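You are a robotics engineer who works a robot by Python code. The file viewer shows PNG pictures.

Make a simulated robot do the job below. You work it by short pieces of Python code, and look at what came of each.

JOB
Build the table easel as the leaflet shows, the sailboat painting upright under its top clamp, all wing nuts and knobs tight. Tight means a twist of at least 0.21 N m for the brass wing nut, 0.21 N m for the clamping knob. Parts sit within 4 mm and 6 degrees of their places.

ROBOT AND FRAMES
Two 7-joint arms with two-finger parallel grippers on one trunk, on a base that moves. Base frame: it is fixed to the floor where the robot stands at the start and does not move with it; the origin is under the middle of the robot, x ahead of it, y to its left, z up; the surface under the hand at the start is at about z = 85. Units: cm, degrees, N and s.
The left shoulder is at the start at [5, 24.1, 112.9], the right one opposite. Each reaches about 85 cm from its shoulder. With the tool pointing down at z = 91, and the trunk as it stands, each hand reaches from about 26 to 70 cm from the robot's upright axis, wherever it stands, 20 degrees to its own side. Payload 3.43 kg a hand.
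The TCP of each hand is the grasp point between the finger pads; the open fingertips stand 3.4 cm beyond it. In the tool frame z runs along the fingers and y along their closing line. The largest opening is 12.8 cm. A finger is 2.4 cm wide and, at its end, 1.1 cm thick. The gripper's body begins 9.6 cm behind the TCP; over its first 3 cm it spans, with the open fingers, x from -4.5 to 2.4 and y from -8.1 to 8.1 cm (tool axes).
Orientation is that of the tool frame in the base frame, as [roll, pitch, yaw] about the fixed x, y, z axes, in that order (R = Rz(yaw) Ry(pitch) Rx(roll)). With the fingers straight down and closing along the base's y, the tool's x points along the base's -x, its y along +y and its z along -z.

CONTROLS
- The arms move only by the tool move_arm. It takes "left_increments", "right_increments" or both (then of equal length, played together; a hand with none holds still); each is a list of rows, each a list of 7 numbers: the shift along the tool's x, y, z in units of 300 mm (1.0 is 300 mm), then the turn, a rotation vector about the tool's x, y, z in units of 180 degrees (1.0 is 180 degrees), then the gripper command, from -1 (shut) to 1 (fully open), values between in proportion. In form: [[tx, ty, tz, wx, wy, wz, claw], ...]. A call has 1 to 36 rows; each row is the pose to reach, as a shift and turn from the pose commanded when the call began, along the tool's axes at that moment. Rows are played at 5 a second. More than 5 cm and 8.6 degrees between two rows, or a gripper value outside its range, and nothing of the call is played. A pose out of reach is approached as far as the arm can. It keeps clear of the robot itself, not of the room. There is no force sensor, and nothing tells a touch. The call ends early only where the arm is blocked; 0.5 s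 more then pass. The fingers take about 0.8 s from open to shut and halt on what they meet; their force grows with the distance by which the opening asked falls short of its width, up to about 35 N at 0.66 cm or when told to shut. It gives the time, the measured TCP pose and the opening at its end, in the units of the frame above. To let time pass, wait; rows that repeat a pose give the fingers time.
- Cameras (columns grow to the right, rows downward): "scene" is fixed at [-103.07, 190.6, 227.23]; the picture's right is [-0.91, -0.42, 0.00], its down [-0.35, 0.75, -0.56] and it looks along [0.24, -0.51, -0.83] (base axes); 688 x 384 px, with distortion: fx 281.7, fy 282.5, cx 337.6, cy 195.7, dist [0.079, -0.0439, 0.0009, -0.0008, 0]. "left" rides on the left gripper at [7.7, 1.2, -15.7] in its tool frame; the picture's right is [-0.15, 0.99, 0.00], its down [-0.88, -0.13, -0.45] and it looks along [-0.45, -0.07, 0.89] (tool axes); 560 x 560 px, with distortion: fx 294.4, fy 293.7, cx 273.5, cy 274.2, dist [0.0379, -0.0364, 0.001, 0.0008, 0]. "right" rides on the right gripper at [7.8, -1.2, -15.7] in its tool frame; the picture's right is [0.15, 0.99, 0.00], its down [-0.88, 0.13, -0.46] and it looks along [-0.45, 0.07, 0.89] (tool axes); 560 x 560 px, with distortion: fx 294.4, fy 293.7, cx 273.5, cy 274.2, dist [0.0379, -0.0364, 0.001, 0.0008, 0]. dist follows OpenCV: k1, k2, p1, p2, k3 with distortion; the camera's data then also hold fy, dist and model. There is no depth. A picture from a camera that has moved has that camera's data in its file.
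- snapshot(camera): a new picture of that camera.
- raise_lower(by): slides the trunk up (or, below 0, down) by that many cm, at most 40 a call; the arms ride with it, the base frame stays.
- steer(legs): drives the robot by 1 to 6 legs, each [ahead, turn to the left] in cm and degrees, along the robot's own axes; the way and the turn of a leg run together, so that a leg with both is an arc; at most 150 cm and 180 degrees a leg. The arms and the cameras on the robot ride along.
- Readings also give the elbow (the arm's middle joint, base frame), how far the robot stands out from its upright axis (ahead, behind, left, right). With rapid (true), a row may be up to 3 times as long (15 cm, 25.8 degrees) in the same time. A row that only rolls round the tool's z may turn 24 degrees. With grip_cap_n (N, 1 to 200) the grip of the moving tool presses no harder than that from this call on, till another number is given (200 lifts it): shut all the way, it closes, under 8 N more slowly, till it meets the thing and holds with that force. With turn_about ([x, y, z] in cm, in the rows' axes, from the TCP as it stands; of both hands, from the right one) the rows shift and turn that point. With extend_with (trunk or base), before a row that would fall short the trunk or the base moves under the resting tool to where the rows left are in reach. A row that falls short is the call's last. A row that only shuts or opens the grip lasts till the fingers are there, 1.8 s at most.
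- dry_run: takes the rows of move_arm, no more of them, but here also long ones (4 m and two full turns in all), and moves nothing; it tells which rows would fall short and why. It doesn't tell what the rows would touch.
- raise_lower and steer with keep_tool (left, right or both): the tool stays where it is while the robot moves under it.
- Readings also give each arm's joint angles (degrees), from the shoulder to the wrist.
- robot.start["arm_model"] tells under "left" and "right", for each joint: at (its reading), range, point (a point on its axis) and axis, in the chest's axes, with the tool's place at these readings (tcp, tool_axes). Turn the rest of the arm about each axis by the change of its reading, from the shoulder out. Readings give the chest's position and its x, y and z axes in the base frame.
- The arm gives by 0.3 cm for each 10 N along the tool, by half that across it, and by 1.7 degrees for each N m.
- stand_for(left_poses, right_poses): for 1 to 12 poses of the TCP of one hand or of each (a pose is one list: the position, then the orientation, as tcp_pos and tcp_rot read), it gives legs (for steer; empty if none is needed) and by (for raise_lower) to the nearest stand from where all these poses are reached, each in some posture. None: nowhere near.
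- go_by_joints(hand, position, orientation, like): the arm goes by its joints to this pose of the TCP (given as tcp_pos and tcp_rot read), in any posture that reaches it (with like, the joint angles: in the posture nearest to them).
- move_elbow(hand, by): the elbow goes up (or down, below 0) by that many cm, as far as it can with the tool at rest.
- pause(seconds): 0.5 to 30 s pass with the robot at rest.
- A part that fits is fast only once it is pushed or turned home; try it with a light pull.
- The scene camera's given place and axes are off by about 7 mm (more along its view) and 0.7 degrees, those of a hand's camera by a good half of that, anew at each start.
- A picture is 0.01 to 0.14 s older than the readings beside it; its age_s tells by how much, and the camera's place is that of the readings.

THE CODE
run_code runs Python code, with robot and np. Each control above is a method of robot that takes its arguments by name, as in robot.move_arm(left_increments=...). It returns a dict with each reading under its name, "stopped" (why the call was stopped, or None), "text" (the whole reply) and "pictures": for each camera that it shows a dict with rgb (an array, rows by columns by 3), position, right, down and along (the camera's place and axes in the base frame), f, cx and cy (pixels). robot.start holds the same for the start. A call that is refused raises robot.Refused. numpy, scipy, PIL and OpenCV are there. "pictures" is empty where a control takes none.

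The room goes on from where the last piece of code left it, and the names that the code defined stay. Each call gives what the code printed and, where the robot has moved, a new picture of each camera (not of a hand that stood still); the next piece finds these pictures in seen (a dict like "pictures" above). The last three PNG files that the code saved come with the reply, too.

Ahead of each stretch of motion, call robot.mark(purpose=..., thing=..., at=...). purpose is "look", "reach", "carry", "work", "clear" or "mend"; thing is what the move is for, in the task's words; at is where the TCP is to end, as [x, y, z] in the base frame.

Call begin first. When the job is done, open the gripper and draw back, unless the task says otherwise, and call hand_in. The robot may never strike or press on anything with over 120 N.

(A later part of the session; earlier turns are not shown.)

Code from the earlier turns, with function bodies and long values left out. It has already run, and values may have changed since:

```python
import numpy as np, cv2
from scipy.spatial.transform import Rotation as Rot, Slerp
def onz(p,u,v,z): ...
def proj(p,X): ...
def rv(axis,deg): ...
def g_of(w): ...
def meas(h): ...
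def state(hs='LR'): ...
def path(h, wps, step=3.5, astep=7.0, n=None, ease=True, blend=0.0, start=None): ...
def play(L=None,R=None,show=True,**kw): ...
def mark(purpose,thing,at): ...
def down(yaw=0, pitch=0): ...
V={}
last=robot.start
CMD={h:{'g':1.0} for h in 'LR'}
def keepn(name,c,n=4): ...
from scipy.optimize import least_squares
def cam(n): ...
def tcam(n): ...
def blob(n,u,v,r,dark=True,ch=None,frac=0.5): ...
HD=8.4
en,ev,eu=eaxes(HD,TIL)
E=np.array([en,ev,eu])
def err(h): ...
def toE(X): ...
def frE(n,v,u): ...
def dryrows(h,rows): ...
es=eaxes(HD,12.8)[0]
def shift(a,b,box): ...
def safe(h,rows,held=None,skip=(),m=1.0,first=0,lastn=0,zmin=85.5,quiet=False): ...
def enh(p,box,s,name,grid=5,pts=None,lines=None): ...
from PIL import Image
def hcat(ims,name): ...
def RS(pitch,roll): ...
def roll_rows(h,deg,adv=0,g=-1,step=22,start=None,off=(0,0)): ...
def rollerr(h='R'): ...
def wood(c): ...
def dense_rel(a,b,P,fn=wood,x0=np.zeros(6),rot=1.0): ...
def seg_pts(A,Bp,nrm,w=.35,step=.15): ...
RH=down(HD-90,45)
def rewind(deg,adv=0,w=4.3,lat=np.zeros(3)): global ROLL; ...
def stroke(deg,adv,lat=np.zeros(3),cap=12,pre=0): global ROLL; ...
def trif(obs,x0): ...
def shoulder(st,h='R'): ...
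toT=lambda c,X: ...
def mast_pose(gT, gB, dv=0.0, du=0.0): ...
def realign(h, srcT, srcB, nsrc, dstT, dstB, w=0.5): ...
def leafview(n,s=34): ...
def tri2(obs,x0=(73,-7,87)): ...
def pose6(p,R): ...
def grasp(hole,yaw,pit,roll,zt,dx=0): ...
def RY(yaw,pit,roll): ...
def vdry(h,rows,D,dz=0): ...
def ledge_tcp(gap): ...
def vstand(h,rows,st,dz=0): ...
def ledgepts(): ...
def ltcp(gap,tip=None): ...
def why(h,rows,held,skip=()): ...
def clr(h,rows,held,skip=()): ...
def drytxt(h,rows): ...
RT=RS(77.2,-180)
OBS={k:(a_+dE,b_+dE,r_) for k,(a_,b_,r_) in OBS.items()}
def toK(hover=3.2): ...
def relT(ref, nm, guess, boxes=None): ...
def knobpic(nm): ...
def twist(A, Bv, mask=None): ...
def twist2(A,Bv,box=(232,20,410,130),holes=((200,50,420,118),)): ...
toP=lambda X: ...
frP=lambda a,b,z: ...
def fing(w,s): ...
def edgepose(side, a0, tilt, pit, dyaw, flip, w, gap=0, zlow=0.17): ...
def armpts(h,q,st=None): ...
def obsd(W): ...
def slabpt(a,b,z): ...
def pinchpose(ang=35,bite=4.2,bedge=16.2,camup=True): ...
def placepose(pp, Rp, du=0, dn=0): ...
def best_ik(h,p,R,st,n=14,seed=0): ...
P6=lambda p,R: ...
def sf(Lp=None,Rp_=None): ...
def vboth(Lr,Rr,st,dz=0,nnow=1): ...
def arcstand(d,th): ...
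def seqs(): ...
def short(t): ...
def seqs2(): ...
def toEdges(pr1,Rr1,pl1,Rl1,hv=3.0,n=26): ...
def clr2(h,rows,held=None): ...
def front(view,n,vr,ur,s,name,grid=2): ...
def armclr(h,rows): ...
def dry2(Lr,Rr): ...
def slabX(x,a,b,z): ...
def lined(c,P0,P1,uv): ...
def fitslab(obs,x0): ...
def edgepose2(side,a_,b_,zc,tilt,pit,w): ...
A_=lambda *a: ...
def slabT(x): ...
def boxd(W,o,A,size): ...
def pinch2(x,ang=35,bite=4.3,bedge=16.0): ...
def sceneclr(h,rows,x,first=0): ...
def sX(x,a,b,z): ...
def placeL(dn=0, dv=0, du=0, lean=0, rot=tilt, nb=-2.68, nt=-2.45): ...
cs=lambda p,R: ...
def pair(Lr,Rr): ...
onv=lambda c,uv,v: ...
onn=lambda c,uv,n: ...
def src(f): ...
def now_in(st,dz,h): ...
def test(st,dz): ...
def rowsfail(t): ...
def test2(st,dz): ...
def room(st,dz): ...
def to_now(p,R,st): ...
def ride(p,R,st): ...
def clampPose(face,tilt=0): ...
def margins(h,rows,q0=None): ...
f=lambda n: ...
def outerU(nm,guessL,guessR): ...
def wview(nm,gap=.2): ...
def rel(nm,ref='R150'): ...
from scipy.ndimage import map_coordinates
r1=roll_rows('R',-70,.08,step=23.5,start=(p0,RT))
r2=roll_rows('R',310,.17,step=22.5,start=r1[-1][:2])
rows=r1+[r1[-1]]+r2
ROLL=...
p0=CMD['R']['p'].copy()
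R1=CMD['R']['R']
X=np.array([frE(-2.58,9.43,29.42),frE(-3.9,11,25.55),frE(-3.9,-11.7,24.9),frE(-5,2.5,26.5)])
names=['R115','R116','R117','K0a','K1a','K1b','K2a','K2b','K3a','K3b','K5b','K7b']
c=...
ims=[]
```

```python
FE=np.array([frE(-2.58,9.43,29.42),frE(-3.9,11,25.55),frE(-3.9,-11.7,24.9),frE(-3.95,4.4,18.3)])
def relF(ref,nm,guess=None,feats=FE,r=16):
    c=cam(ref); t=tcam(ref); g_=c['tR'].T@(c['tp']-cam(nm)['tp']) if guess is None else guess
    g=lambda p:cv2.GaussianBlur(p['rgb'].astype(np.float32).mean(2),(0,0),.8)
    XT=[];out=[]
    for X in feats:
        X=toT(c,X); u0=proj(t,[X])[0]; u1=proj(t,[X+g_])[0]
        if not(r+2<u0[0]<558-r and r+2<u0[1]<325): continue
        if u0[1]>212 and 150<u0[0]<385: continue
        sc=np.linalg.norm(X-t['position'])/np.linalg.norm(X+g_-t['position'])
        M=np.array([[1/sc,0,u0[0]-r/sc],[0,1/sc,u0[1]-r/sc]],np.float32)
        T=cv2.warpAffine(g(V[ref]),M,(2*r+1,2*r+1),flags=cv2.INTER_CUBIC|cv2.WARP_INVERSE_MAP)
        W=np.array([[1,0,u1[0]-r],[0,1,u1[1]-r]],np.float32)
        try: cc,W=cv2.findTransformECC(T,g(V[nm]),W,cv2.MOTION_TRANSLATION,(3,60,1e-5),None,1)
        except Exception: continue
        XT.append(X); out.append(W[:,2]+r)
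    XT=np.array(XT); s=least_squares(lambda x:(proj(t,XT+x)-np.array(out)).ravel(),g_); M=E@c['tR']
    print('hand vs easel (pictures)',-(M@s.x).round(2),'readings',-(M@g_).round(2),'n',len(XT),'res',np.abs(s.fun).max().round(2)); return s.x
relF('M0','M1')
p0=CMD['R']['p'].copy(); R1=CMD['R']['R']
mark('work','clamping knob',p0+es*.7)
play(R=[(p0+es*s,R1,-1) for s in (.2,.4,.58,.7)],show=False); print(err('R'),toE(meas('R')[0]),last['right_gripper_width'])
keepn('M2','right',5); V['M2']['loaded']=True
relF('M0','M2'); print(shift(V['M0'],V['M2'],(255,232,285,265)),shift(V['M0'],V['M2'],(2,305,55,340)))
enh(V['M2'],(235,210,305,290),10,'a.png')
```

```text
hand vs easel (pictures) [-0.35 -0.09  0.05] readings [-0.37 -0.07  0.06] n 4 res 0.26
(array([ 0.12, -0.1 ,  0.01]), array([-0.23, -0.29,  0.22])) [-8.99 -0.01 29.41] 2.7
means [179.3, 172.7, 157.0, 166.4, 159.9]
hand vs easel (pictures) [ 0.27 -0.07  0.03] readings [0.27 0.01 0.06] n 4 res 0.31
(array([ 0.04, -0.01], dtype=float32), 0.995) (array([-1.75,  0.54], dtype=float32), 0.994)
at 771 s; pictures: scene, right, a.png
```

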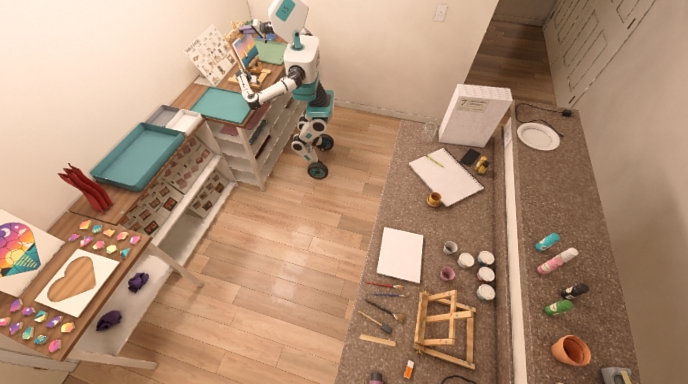

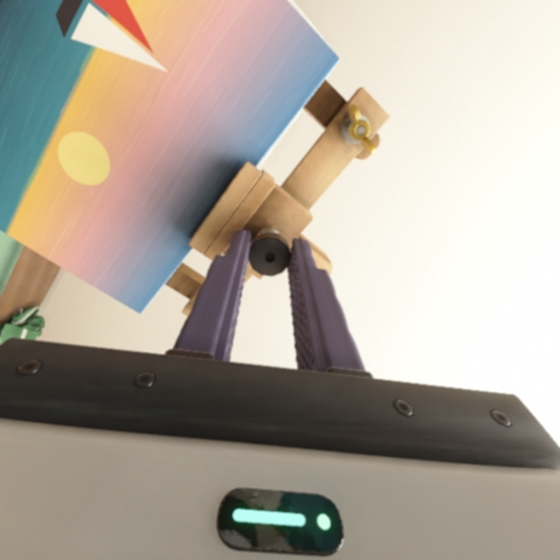

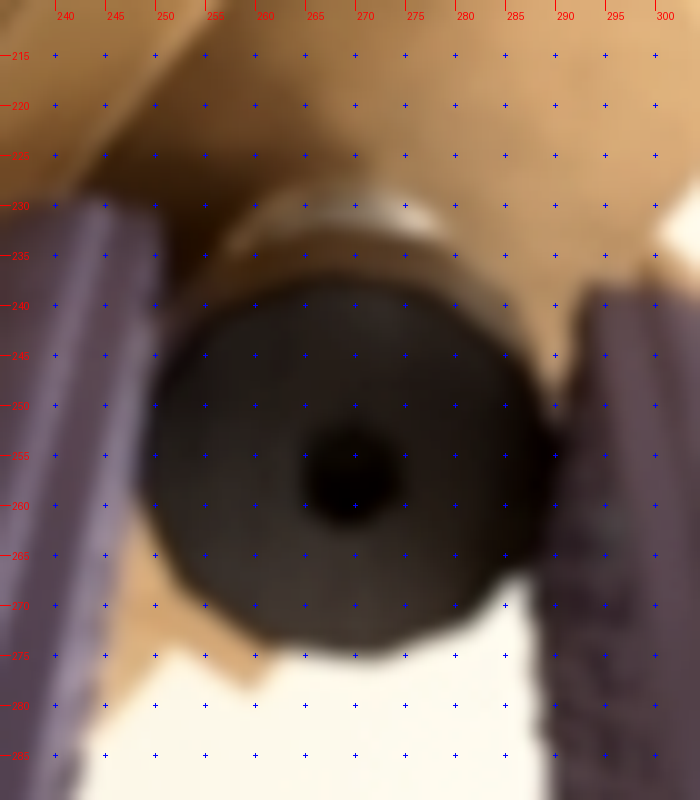

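```python
def kdepth(nm):
    uv=blob(nm,269,256,8); t=tcam(nm); zs=np.arange(1.5,4,.01); P=proj(t,np.c_[0*zs,0*zs+.01,zs]); z=zs[np.abs(P[:,1]-uv[1]).argmin()]
    return uv,round(float(z),2)
mark('work','clamping knob',CMD['R']['p'])
rewind(300,adv=-.25,w=3.5)
stroke(300,.25,cap=12)
keepn('M3','right',5); V['M3']['loaded']=True
x=relF('M0','M3'); print(kdepth('M0'),kdepth('M3'),toE(meas('R')[0]))
enh(V['M3'],(235,210,305,290),10,'a.png')
```

```text
rewound to -240 q [153.0, 23.9, -108.8, 127.0, 67.2, -87.0, -130.7] [-0.1  -0.11  0.05] None
turned to 60 w 2.57 j7 159.0 [-0.04 -0.1   0.1 ] rollerr 0.29 None
means [154.4, 159.2, 179.3, 168.8, 163.9]
hand vs easel (pictures) [ 0.08 -0.1   0.04] readings [ 0.21 -0.01  0.13] n 4 res 0.29
((269.76, 257.13), 2.2) ((269.63, 255.19), 2.52) [-9.15 -0.01 29.5 ]
at 780 s; pictures: scene, a.png
```

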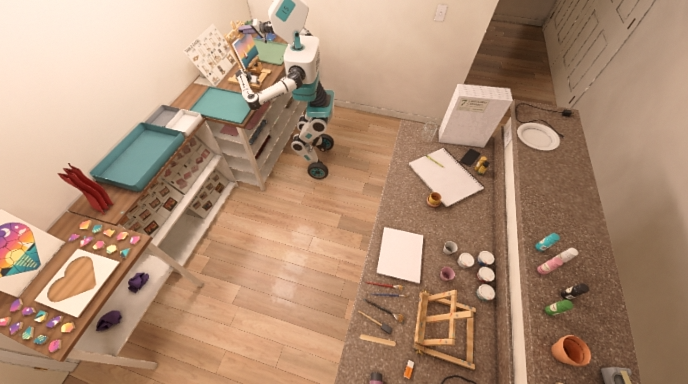

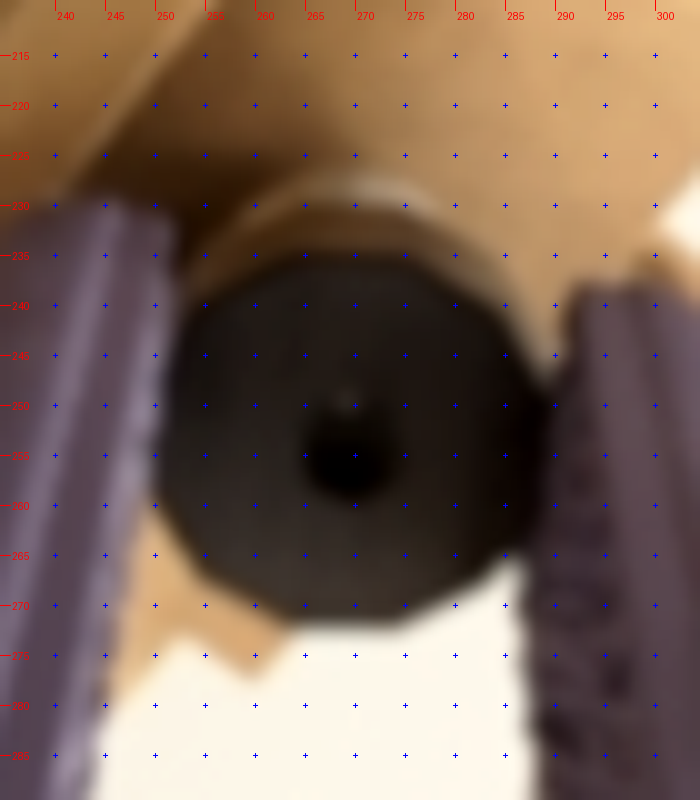

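```python
def twF(ref,nm):
    # rotation of the scene about the tool axis between two pictures, from easel features (deg)
    c=cam(ref); t=tcam(ref); g=lambda p:cv2.GaussianBlur(p['rgb'].astype(np.float32).mean(2),(0,0),.8); r=16; XT=[];out=[]
    for X in FE:
        X=toT(c,X); u0=proj(t,[X])[0]
        T=cv2.warpAffine(g(V[ref]),np.array([[1,0,u0[0]-r],[0,1,u0[1]-r]],np.float32),(2*r+1,2*r+1),flags=cv2.INTER_CUBIC|cv2.WARP_INVERSE_MAP)
        W=np.array([[1,0,u0[0]-r],[0,1,u0[1]-r]],np.float32)
        try: cc,W=cv2.findTransformECC(T,g(V[nm]),W,cv2.MOTION_TRANSLATION,(3,60,1e-5),None,1)
        except Exception: continue
        XT.append(X); out.append(W[:,2]+r)
    XT=np.array(XT); s=least_squares(lambda x:(proj(t,XT@rv([0,0,1],x[3]).T+x[:3])-np.array(out)).ravel(),np.zeros(4))
    return (-(E@c['tR']@s.x[:3])).round(2),round(s.x[3],2),round(np.abs(s.fun).max(),2)
def kstat(nm):
    keepn(nm,'right',5); V[nm]['loaded']=True
    d,tw,res=twF('M0',nm); uv,z=kdepth(nm); print(nm,'hand',d,'twist',tw,'res',res,'knob z',z,'knob advance %.2f'%(d[0]+z-2.2),'TCP n %.2f'%toE(meas('R')[0])[0],'rollerr %.2f'%rollerr())
    enh(V[nm],(240,222,300,282),7,'t.png',grid=10); return Image.open('t.png').copy()
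for k in ['M1','M2','M3']: print(k,twF('M0',k))
rewind(300,adv=-.12,w=3.5)
stroke(300,.1,cap=12)
kstat('M4').save('a.png')
```

```text
M1 (array([-0.35, -0.09,  0.06]), np.float64(0.07), np.float64(0.17))
M2 (array([ 0.27, -0.07,  0.03]), np.float64(0.08), np.float64(0.28))
M3 (array([ 0.08, -0.1 ,  0.03]), np.float64(-0.07), np.float64(0.22))
rewound to -240 q [152.5, 23.7, -108.8, 126.7, 66.8, -87.3, -130.7] [0.03 0.   0.1 ] None
turned to 60 w 2.75 j7 157.8 [ 0.09 -0.15  0.05] rollerr -0.07 None
means [167.7, 162.4, 161.8, 170.7, 158.4]
M4 hand [ 0.19 -0.05 -0.01] twist -0.13 res 0.28 knob z 2.29 knob advance 0.28 TCP n -9.04 rollerr -0.07
at 788 s; pictures: scene, t.png, a.png
```

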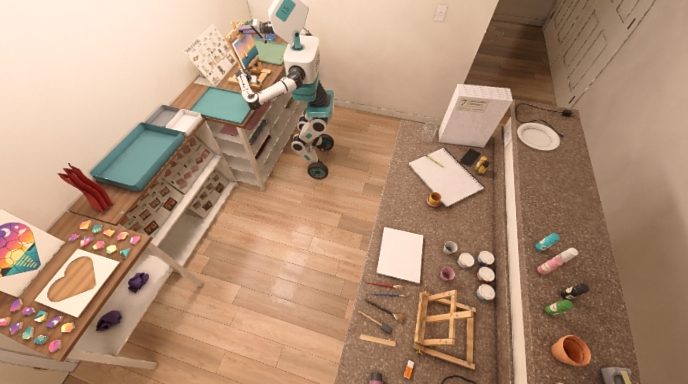

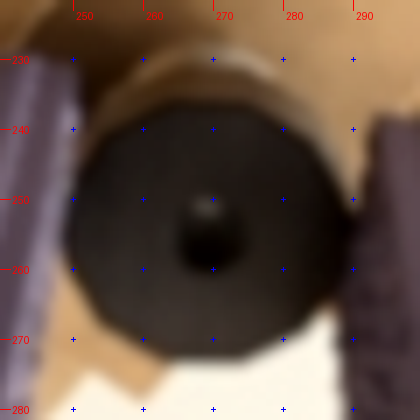

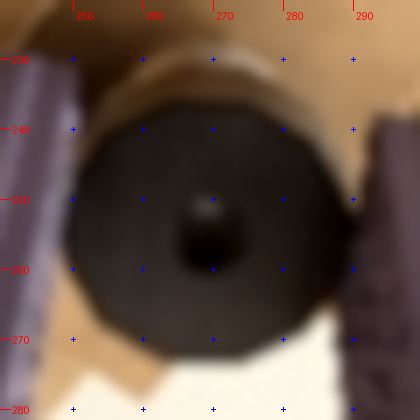

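```python
ims=[]
for i in (5,6):
    rewind(300,adv=-.09,w=3.5)
    stroke(300,.09,cap=12)
    ims.append(kstat('M%d'%i)); tw=twF('M0','M%d'%i)[1]
    if abs(tw)>.3 or rollerr()<-.45: break
hcat(ims,'a.png')
```

```text
rewound to -240 q [151.7, 24.1, -107.7, 126.5, 66.7, -88.0, -131.5] [-0.01 -0.05  0.04] None
turned to 60 w 2.71 j7 159.1 [ 0.1  -0.06 -0.01] rollerr 0.10 None
means [162.9, 159.9, 157.7, 162.9, 164.7]
M5 hand [ 0.25 -0.03 -0.01] twist -0.01 res 0.12 knob z 2.45 knob advance 0.50 TCP n -9.03 rollerr 0.10
rewound to -240 q [153.1, 23.7, -109.1, 126.5, 67.2, -86.7, -130.8] [0.05 0.06 0.04] None
turned to 60 w 2.54 j7 158.1 [-0.01 -0.05  0.03] rollerr 0.10 None
means [171.1, 156.7, 167.1, 178.0, 163.9]
M6 hand [ 0.21 -0.02 -0.01] twist -0.08 res 0.12 knob z 2.56 knob advance 0.57 TCP n -9.14 rollerr 0.10
at 806 s; pictures: scene, t.png, a.png
```

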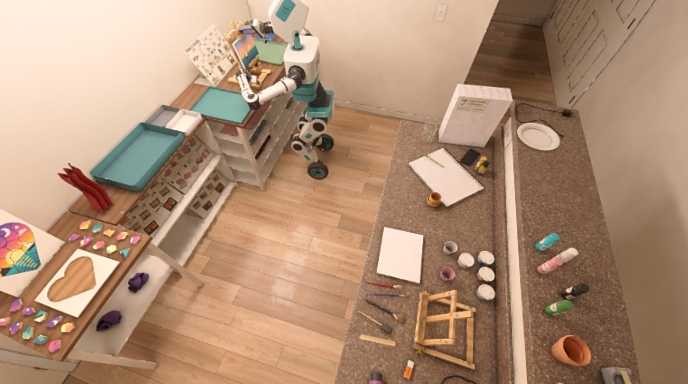

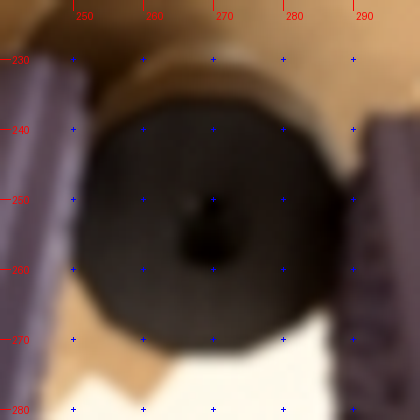

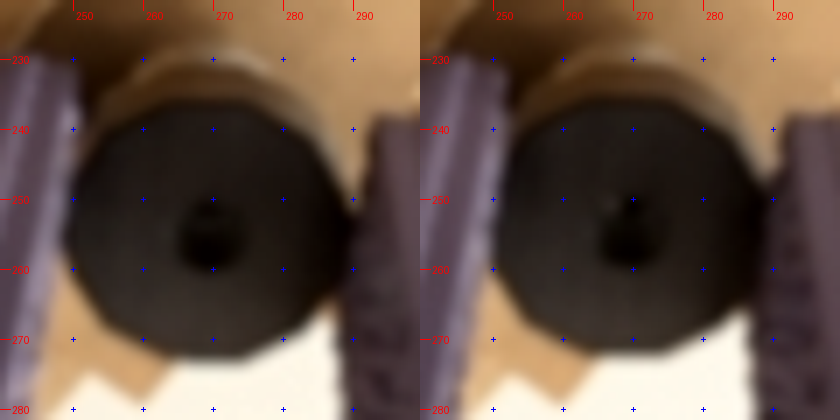

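```python
ims=[]
for i in (7,8):
    rewind(300,adv=-.08,w=3.5)
    stroke(300,.08,cap=12)
    ims.append(kstat('M%d'%i)); tw=twF('M0','M%d'%i)[1]
    if abs(tw)>.27 or rollerr()<-.45: break
hcat(ims,'a.png')
```

```text
rewound to -240 q [151.6, 24.5, -107.8, 126.9, 66.3, -87.9, -131.4] [-0.   -0.16 -0.02] None
turned to 60 w 2.66 j7 158.3 [ 0.08 -0.15  0.04] rollerr 0.00 None
means [161.4, 171.7, 173.1, 173.3, 167.5]
M7 hand [ 0.2  -0.08  0.02] twist -0.2 res 0.1 knob z 2.85 knob advance 0.85 TCP n -9.05 rollerr 0.00
rewound to -240 q [153.1, 23.6, -109.4, 126.8, 66.9, -86.6, -130.2] [ 0.1  -0.16  0.09] None
turned to 60 w 2.66 j7 159.1 [ 0.02 -0.18  0.11] rollerr 0.27 None
means [168.7, 167.0, 167.3, 171.5, 166.7]
M8 hand [ 0.19 -0.07  0.03] twist -0.32 res 0.14 knob z 2.91 knob advance 0.90 TCP n -9.11 rollerr 0.27
at 824 s; pictures: scene, t.png, a.png
```

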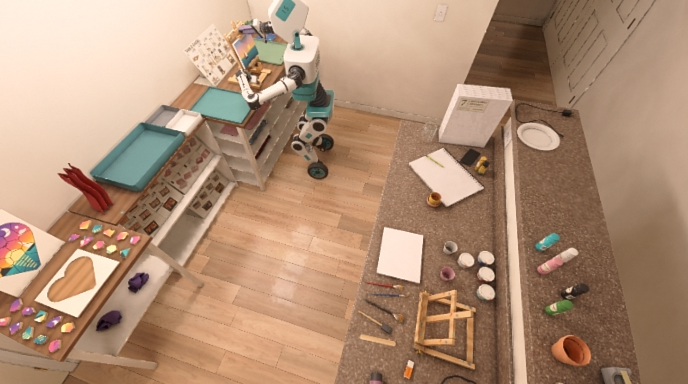

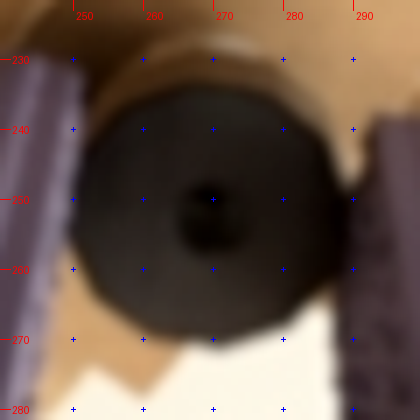

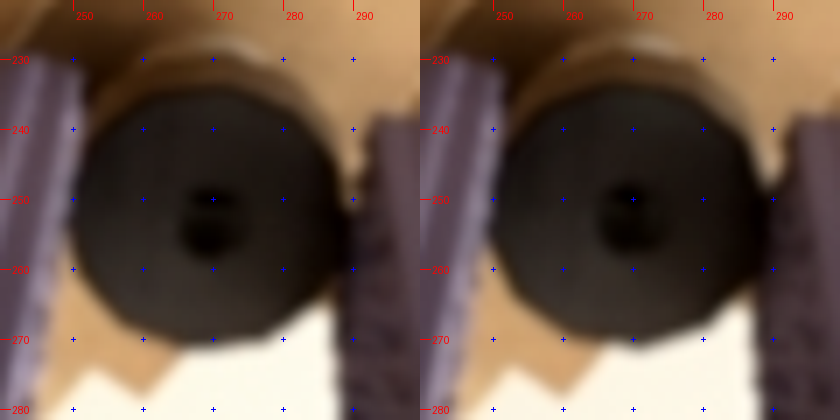

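```python
def facet(nm,z=2.6,plot=None):
    t=tcam(nm); img=cv2.GaussianBlur(V[nm]['rgb'].astype(np.float32).mean(2),(0,0),.4)
    uv=blob(nm,269,254,8); best=None
    th=np.radians(np.r_[np.arange(140,262,2.),np.arange(-50,52,2.)]); rs_=np.arange(1.1,1.7,.004)
    c0=onz(t,uv[0],uv[1],z); pts=[]
    for a in th:
        X=c0+np.outer(rs_,[np.cos(a),np.sin(a),0]); q=proj(t,X); g_=map_coordinates(img,[q[:,1],q[:,0]],order=3)
        lo=np.median(g_[:25]); hi=g_[-30:].mean()
        if hi-lo<45: continue
        j=np.argmax(g_>(lo+hi)/2); pts.append(X[j,:2])
    pts=np.array(pts)
    def f(x):
        d=pts-x[:2]; a=np.arctan2(d[:,1],d[:,0])-np.radians(x[2]); a=(a+np.pi/12)%(np.pi/6)-np.pi/12
        return np.linalg.norm(d,axis=1)*np.cos(a)-x[3]
    s=min((least_squares(f,[c0[0],c0[1],a0,1.35],loss='soft_l1',f_scale=.01) for a0 in range(0,30,5)),key=lambda s:s.cost)
    return round((s.x[2]+15)%30-15,1),len(pts),round(float(np.std(s.fun)),3)
for k in ['M0','M3','M4','M5','M6','M7','M8']: print(k,facet(k))
p0=CMD['R']['p'].copy(); R1=CMD['R']['R']
play(R=[(p0,R1,g_of(3.5))],show=False)
kstat('M8o').save('a.png'); print(twF('M8','M8o'),facet('M8o'))
```

```text
M0 (np.float64(-0.4), 81, 0.014)
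M3 (np.float64(-7.0), 82, 0.027)
M4 (np.float64(-5.9), 81, 0.011)
M5 (np.float64(-7.2), 84, 0.015)
M6 (np.float64(-8.2), 85, 0.029)
M7 (np.float64(-14.0), 87, 0.038)
M8 (np.float64(0.5), 90, 0.052)
means [155.6, 168.4, 165.7, 155.9, 159.5]
M8o hand [ 0.16 -0.05  0.02] twist -0.35 res 0.2 knob z 2.87 knob advance 0.83 TCP n -9.14 rollerr 0.05
(array([-0.02,  0.02, -0.01]), np.float64(-0.04), np.float64(0.04)) (np.float64(1.1), 88, 0.046)
at 825 s; pictures: scene, right, t.png, a.png
```

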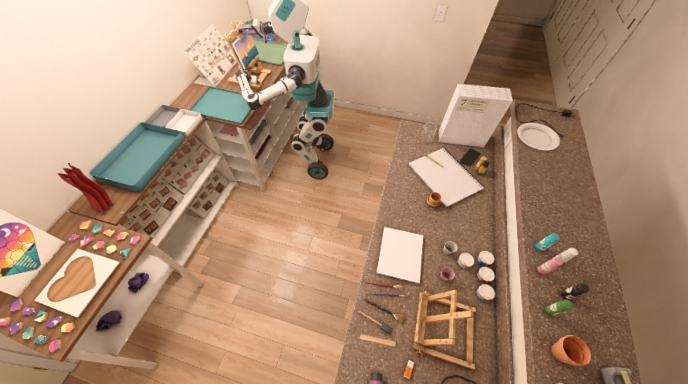

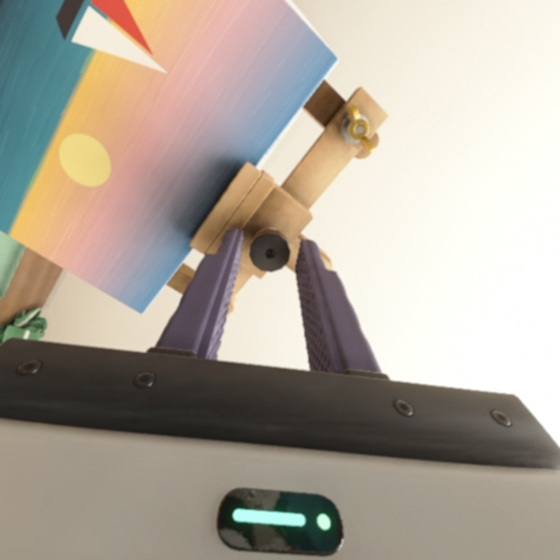

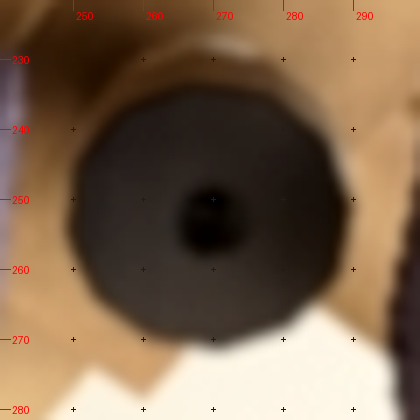

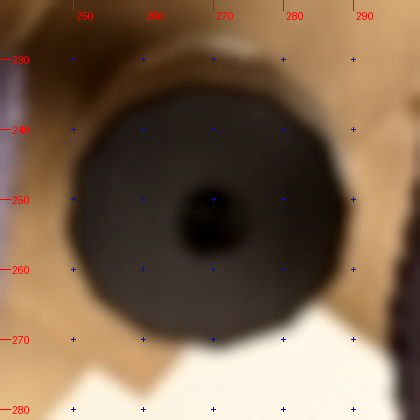

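```python
mark('work','clamping knob',CMD['R']['p'])
rewind(120,adv=0,w=3.5)
stroke(120,.03,cap=20)
kstat('M9').save('a.png'); print(twF('M8o','M9'),facet('M9'))
```

```text
rewound to -60 q [148.2, 24.8, -105.1, 126.9, 64.5, -91.0, 47.8] [ 0.07 -0.12  0.08] None
turned to 60 w 2.72 j7 158.9 [ 0.04 -0.13 -0.05] rollerr -0.22 None
means [157.6, 151.5, 159.6, 173.3, 159.0]
M9 hand [ 0.23 -0.09  0.02] twist 0.03 res 0.1 knob z 2.81 knob advance 0.84 TCP n -9.06 rollerr -0.22
(array([ 0.07, -0.04,  0.01]), np.float64(0.36), np.float64(0.13)) (np.float64(13.8), 87, 0.037)
at 830 s; pictures: scene, right, t.png, a.png
```

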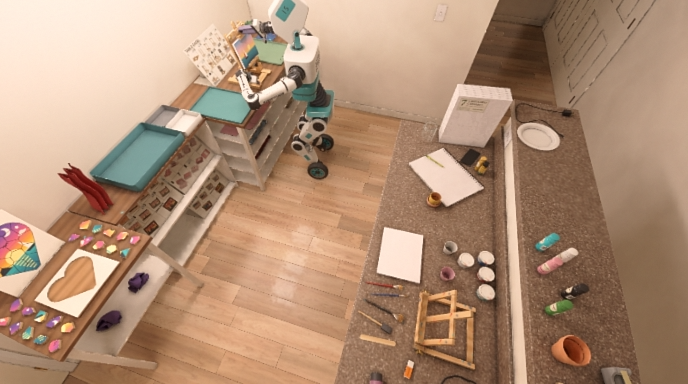

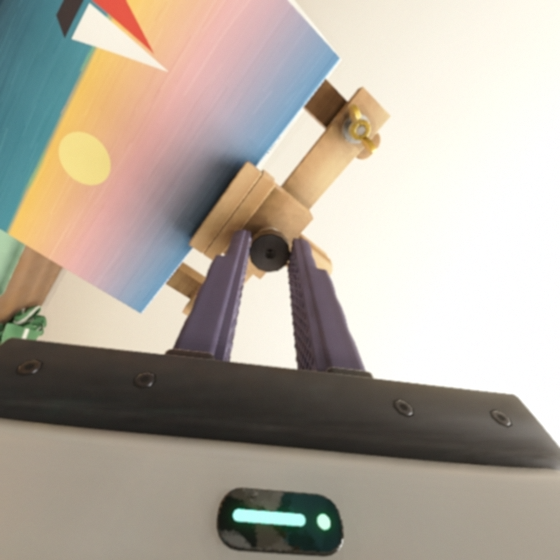

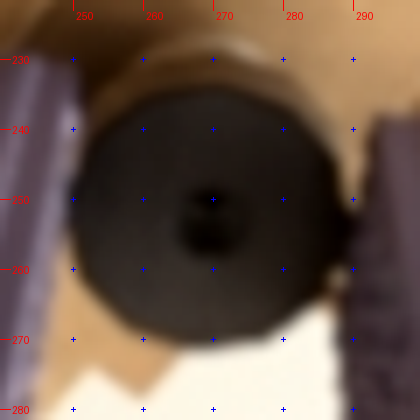

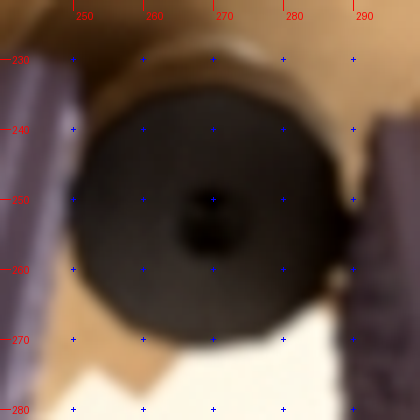

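```python
p0=CMD['R']['p'].copy(); R1=CMD['R']['R']
play(R=[(p0,R1,g_of(3.5))],show=False)
kstat('M9o').save('a.png'); print(twF('M9','M9o'),facet('M9o'))
print(twist('K7o','K7b'),twist('K5b','K6b'),twist('K5b','K7o'), 'now',twist('M9o','M9'),twist('M8o','M8'))
```

```text
means [151.7, 165.2, 167.2, 163.3, 173.8]
M9o hand [ 0.18 -0.09  0.07] twist 0.03 res 0.17 knob z 2.95 knob advance 0.93 TCP n -9.13 rollerr -0.19
(array([-0.05,  0.01,  0.04]), np.float64(-0.01), np.float64(0.13)) (np.float64(14.2), 87, 0.04)
(-12.76, array([24.74, 39.61]), 0.699) (-0.09, array([0.05, 0.76]), 0.999) (3.21, array([-30.59, -18.23]), 0.674) now (0.0, array([0.43, 0.45]), 1.0) (0.09, array([-0.05, -0.06]), 0.999)
at 830 s; pictures: scene, right, t.png, a.png
```

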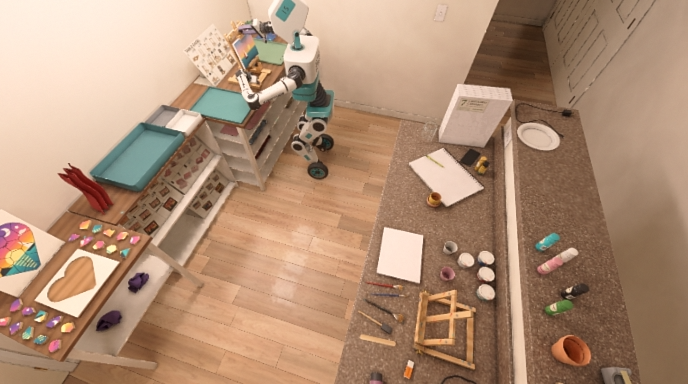

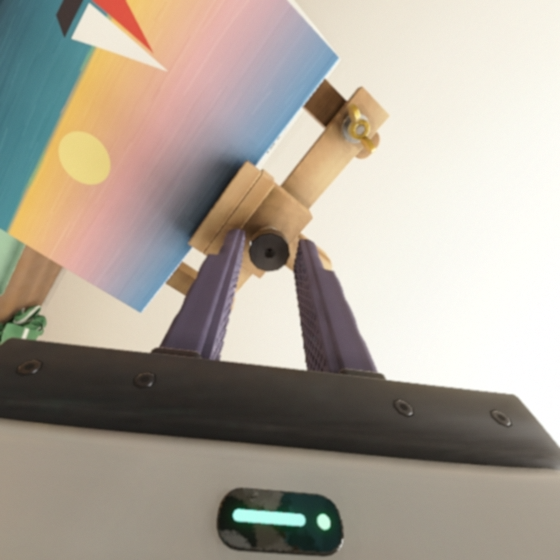

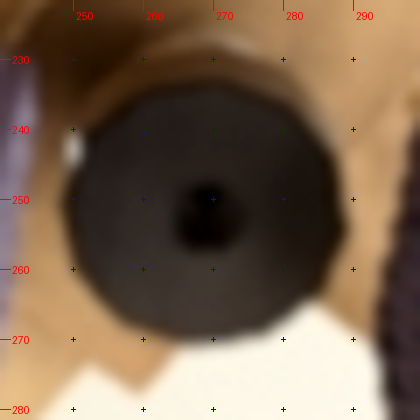

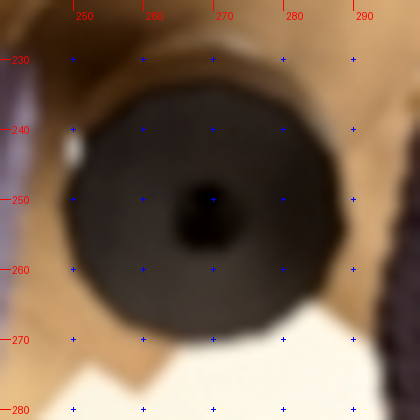

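```python
rewind(286,adv=.08,w=3.5,lat=ev*.08-eu*.05)
keepn('M10a','right',4); V['M10a']['loaded']=True; enh(V['M10a'],(230,212,310,292),8,'b.png',grid=10)
stroke(286,.03,cap=24)
kstat('M10').save('a.png'); print(facet('M10'), shift(V['M0'],V['M10'],(2,305,55,340)))
keepn('L85','left',3); print('base in left picture',shift(V['L83'],V['L85'],(330,190,500,360)))
```

```text
rewound to -226 q [152.5, 23.6, -109.1, 126.7, 66.4, -87.0, -116.4] [ 0.05  0.   -0.1 ] None
means [193.5, 202.6, 181.3, 189.3]
turned to 60 w 2.68 j7 159.1 [ 0.   -0.17 -0.  ] rollerr -0.31 None
means [165.1, 174.4, 170.6, 170.8, 168.7]
M10 hand [ 0.36  0.02 -0.04] twist 0.18 res 0.25 knob z 2.42 knob advance 0.58 TCP n -8.99 rollerr -0.31
(np.float64(-10.5), 86, 0.02) (array([-1.55,  0.52], dtype=float32), 0.995)
means [129.1, 128.7, 148.2]
base in left picture (array([-0.04, -0.18], dtype=float32), 0.997)
at 839 s; pictures: scene, right, b.png, t.png, a.png
```

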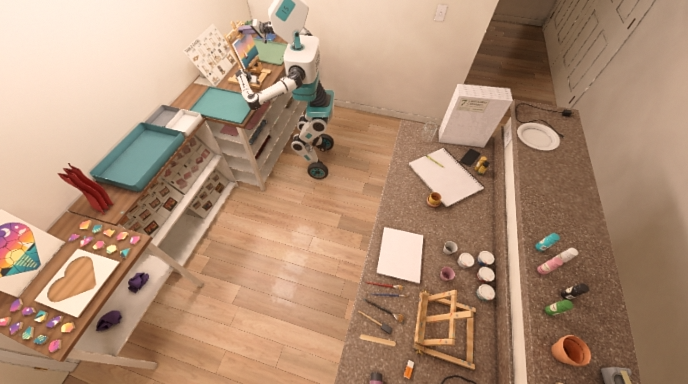

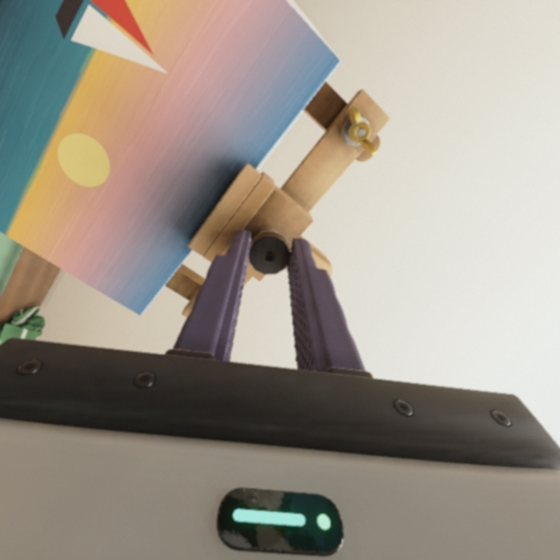

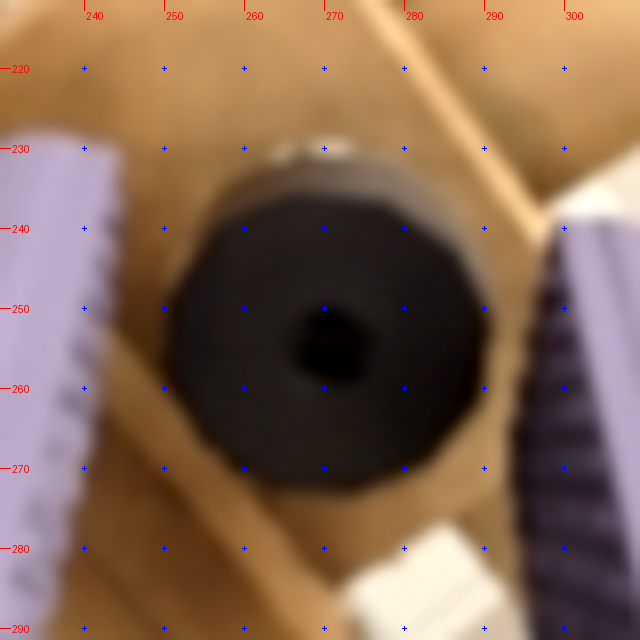

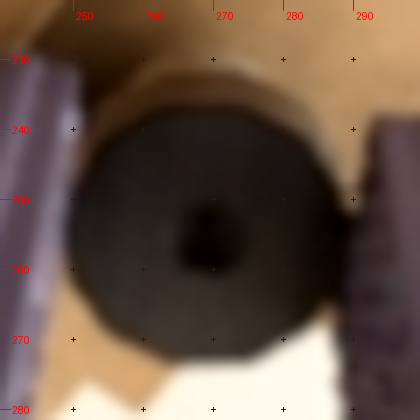

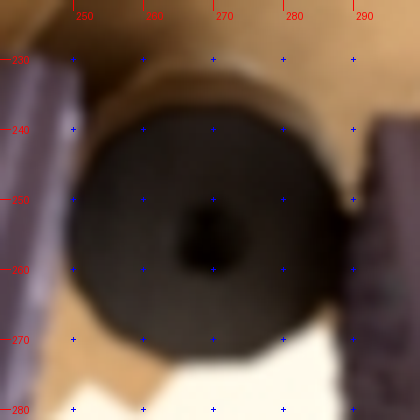

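```python
def twG(ref,nm,deg,r=15):
    c=cam(ref); t=tcam(ref); g=lambda p:cv2.GaussianBlur(p['rgb'].astype(np.float32).mean(2),(0,0),.8); XT=[];out=[]; Rz=rv([0,0,1],-deg)
    for X in FE:
        X=toT(c,X); a=c['tR'].T@ev*.5; b=c['tR'].T@eu*.5
        U0=proj(t,[X,X+a,X+b]).astype(np.float32); U1=proj(t,np.array([X,X+a,X+b])@Rz.T).astype(np.float32)
        A0=cv2.getAffineTransform(U1-U1[0]+np.float32(r),U0)
        T=cv2.warpAffine(g(V[ref]),A0,(2*r+1,2*r+1),flags=cv2.INTER_CUBIC|cv2.WARP_INVERSE_MAP)
        W=np.array([[1,0,U1[0,0]-r],[0,1,U1[0,1]-r]],np.float32)
        try: cc,W=cv2.findTransformECC(T,g(V[nm]),W,cv2.MOTION_TRANSLATION,(3,60,1e-5),None,1)
        except Exception: continue
        XT.append(X); out.append(W[:,2]+r)
    XT=np.array(XT); s=least_squares(lambda x:(proj(t,XT@rv([0,0,1],x[3]-deg).T+x[:3])-np.array(out)).ravel(),np.zeros(4))
    return (-(E@c['tR']@s.x[:3])).round(2),round(s.x[3],2),round(np.abs(s.fun).max(),2),len(XT)
rows=roll_rows('R',6,0,step=1.0)
if dryrows('R',rows):
    play(R=rows,show=False,grip_cap_n=25); ROLL+=6
    print('rollerr %.2f'%rollerr(),last['right_gripper_width'],last['right_joint angles'][6],err('R'))
    keepn('M11','right',5); V['M11']['loaded']=True
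    print('lag against M0',twG('M0','M11',6),'facet',facet('M11'))
    enh(V['M11'],(240,222,300,282),7,'a.png',grid=10)
```

```text
rollerr -0.35 2.72 164.4 (array([ 0.02, -0.16,  0.02]), array([-0.35,  0.08, -0.46]))
means [176.5, 173.4, 170.6, 158.9, 163.8]
lag against M0 (array([ 0.34, -0.03, -0.02]), np.float64(0.45), np.float64(0.59), 4) facet (np.float64(12.5), 87, 0.023)
at 840 s; pictures: scene, right, a.png
```

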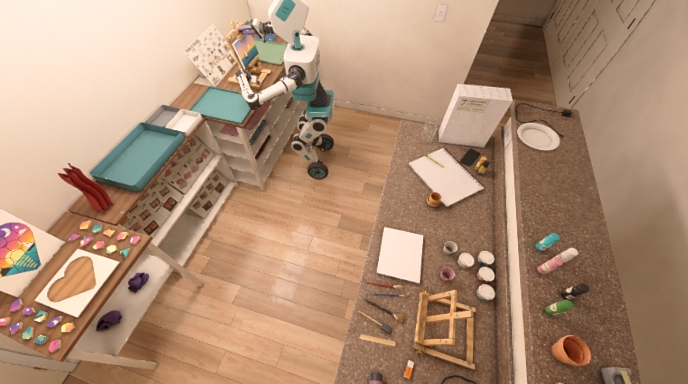

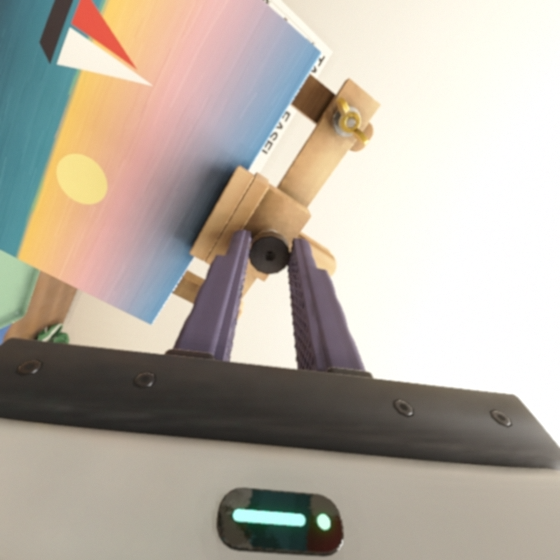

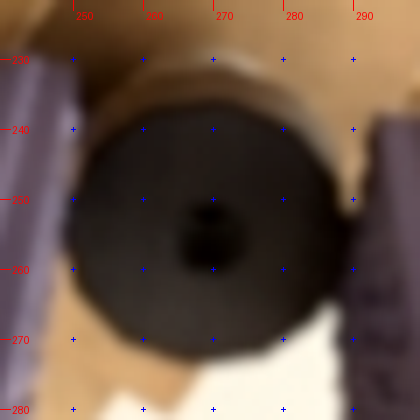

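```python
rewind(17.5,adv=0,w=3.3)
p0,R1=CMD['R']['p'].copy(),CMD['R']['R'].copy()
rows=[(p0,R1,-1)]+roll_rows('R',9,0,step=1.5)
if dryrows('R',rows):
    play(R=rows,show=False,grip_cap_n=30); ROLL+=9
    print(ROLL,'rollerr %.2f'%rollerr(),last['right_gripper_width'],last['right_joint angles'][6],err('R'))
    keepn('M12','right',5); V['M12']['loaded']=True
    print('lag against M0',twG('M0','M12',ROLL-60),'facet',facet('M12'))
    enh(V['M12'],(240,222,300,282),7,'a.png',grid=10)
    keepn('L86','left',3); print('base in left picture',shift(V['L83'],V['L86'],(330,190,500,360)))
```

```text
rewound to 48.5 q [132.1, 26.4, -90.3, 126.4, 56.4, -104.0, 148.9] [0.01 0.06 0.22] None
57.5 rollerr -0.98 2.67 155.9 (array([ 0.07, -0.04, -0.09]), array([-0.99, -0.04, -0.2 ]))
means [164.8, 174.6, 155.9, 158.7, 167.7]
lag against M0 (array([ 0.41, -0.  , -0.07]), np.float64(0.9), np.float64(0.47), 4) facet (np.float64(-6.8), 85, 0.02)
means [139.1, 137.2, 140.7]
base in left picture (array([-0.11, -0.06], dtype=float32), 0.998)
at 844 s; pictures: scene, right, a.png
```

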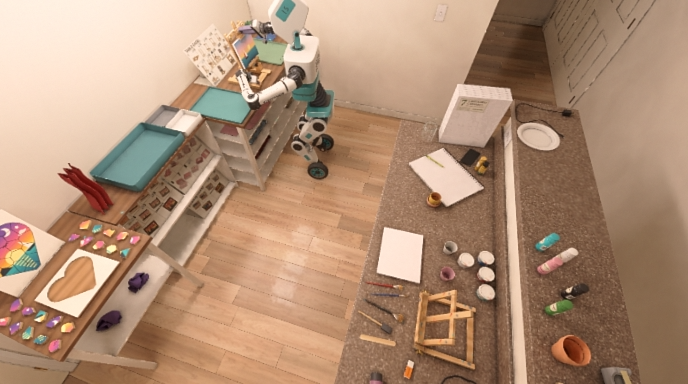

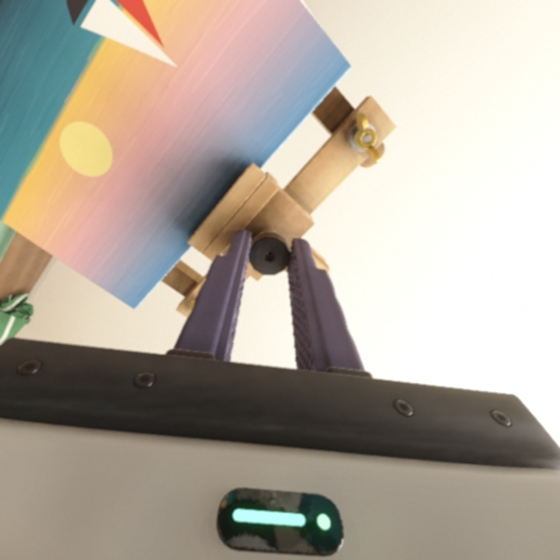

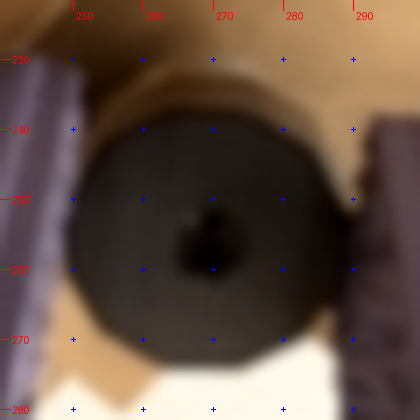

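```python
p1,R1=CMD['R']['p'].copy(),CMD['R']['R'].copy(); g35=g_of(3.7)
pEnd=frE(-17,-5,21); REnd=RY(HD+4,48,0)
ret=[(p1-es*s,R1,g35) for s in (0,.8,2.2,3.8)]
rowsR=ret+path('R',[(p1-es*6.5-eu*1.0,RS(68,40),g_of(6)),(pEnd,REnd,g_of(11))],blend=2.0,start=ret[-1])
OBS['knobU']=(frE(-6.0,0,29.35),frE(-5.0,0,29.35),1.45)
print(len(rowsR),margins('R',rowsR)[0],safe('R',rowsR,first=4,m=1.5))
pl_=CMD['L']['p'].copy()
up=[(pl_+[0,0,s],RH,-1) for s in (0,.5,1.6)]
pLe=np.array([30,52,106.]); RLe=down(HD-62,48)
rowsL=up+path('L',[(pl_+[-2,4,6],RH,g_of(1.5)),(pLe,RLe,g_of(9))],blend=2.0,start=up[-1],n=len(rowsR)-3)
print(len(rowsL),safe('L',rowsL,skip=('railL',),m=2)); print(dry2(rowsL,rowsR))
```

```text
clearance 2.6 at knobU row 4 of 16, lowest 113.1 OK
16 j4 133 j6 -110 j7 99..160 e 0.00 True
clearance 2.7 at sockL row 0 of 16, lowest 86.8 OK
16 True
ok
at 844 s; pictures: scene
```

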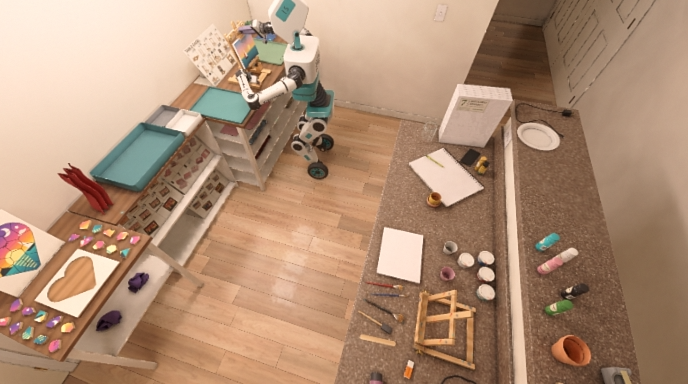

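```python
mark('clear','table easel',pEnd)
play(R=rowsR[:1],show=False,grip_cap_n=200)
play(L=rowsL[1:],R=rowsR[1:],show=False); state()
keepn('R160','right',6); keepn('L87','left',6); keepn('S201','scene',4)
front('R160',-4.0,(-16,16),(-4,38),26,'a.png')
hcat([Image.fromarray(V['L87']['rgb']).rotate(180).resize((840,840),Image.BICUBIC),Image.fromarray(V['R160']['rgb']).rotate(180).resize((840,840),Image.BICUBIC)],'b.png')
```

```text
L pos [ 30.06  52.03 106.09] rot [-179.8   47.7  126.8] w 8.98 | meas-cmd [0.06 0.03 0.09] [ 0.16  0.29 -0.24] 
   q [90.1, 80.0, -66.9, 124.1, 123.3, -65.4, -25.5] elbow [-5.95, 78.01, 111.8]
R pos [ 37.58  20.63 116.05] rot [-179.7   47.9 -167. ] w 11.29 | meas-cmd [ 0.18  0.   -0.17] [-0.22  0.05 -0.12] 
   q [139.2, 38.7, -83.0, 133.1, 96.5, -98.6, 97.9] elbow [31.68, -11.05, 130.25]
t 848.9 stopped None base [-1.51, 22.35, 17.7] chest [-1.3, 22.44, 111.09]
means [169.1, 160.1, 159.4, 161.9, 174.9, 164.3]
means [157.4, 165.8, 163.5, 162.6, 165.8, 164.0]
means [145.1, 145.1, 145.1, 145.2]
at 849 s; pictures: scene, right, left, a.png, b.png
```

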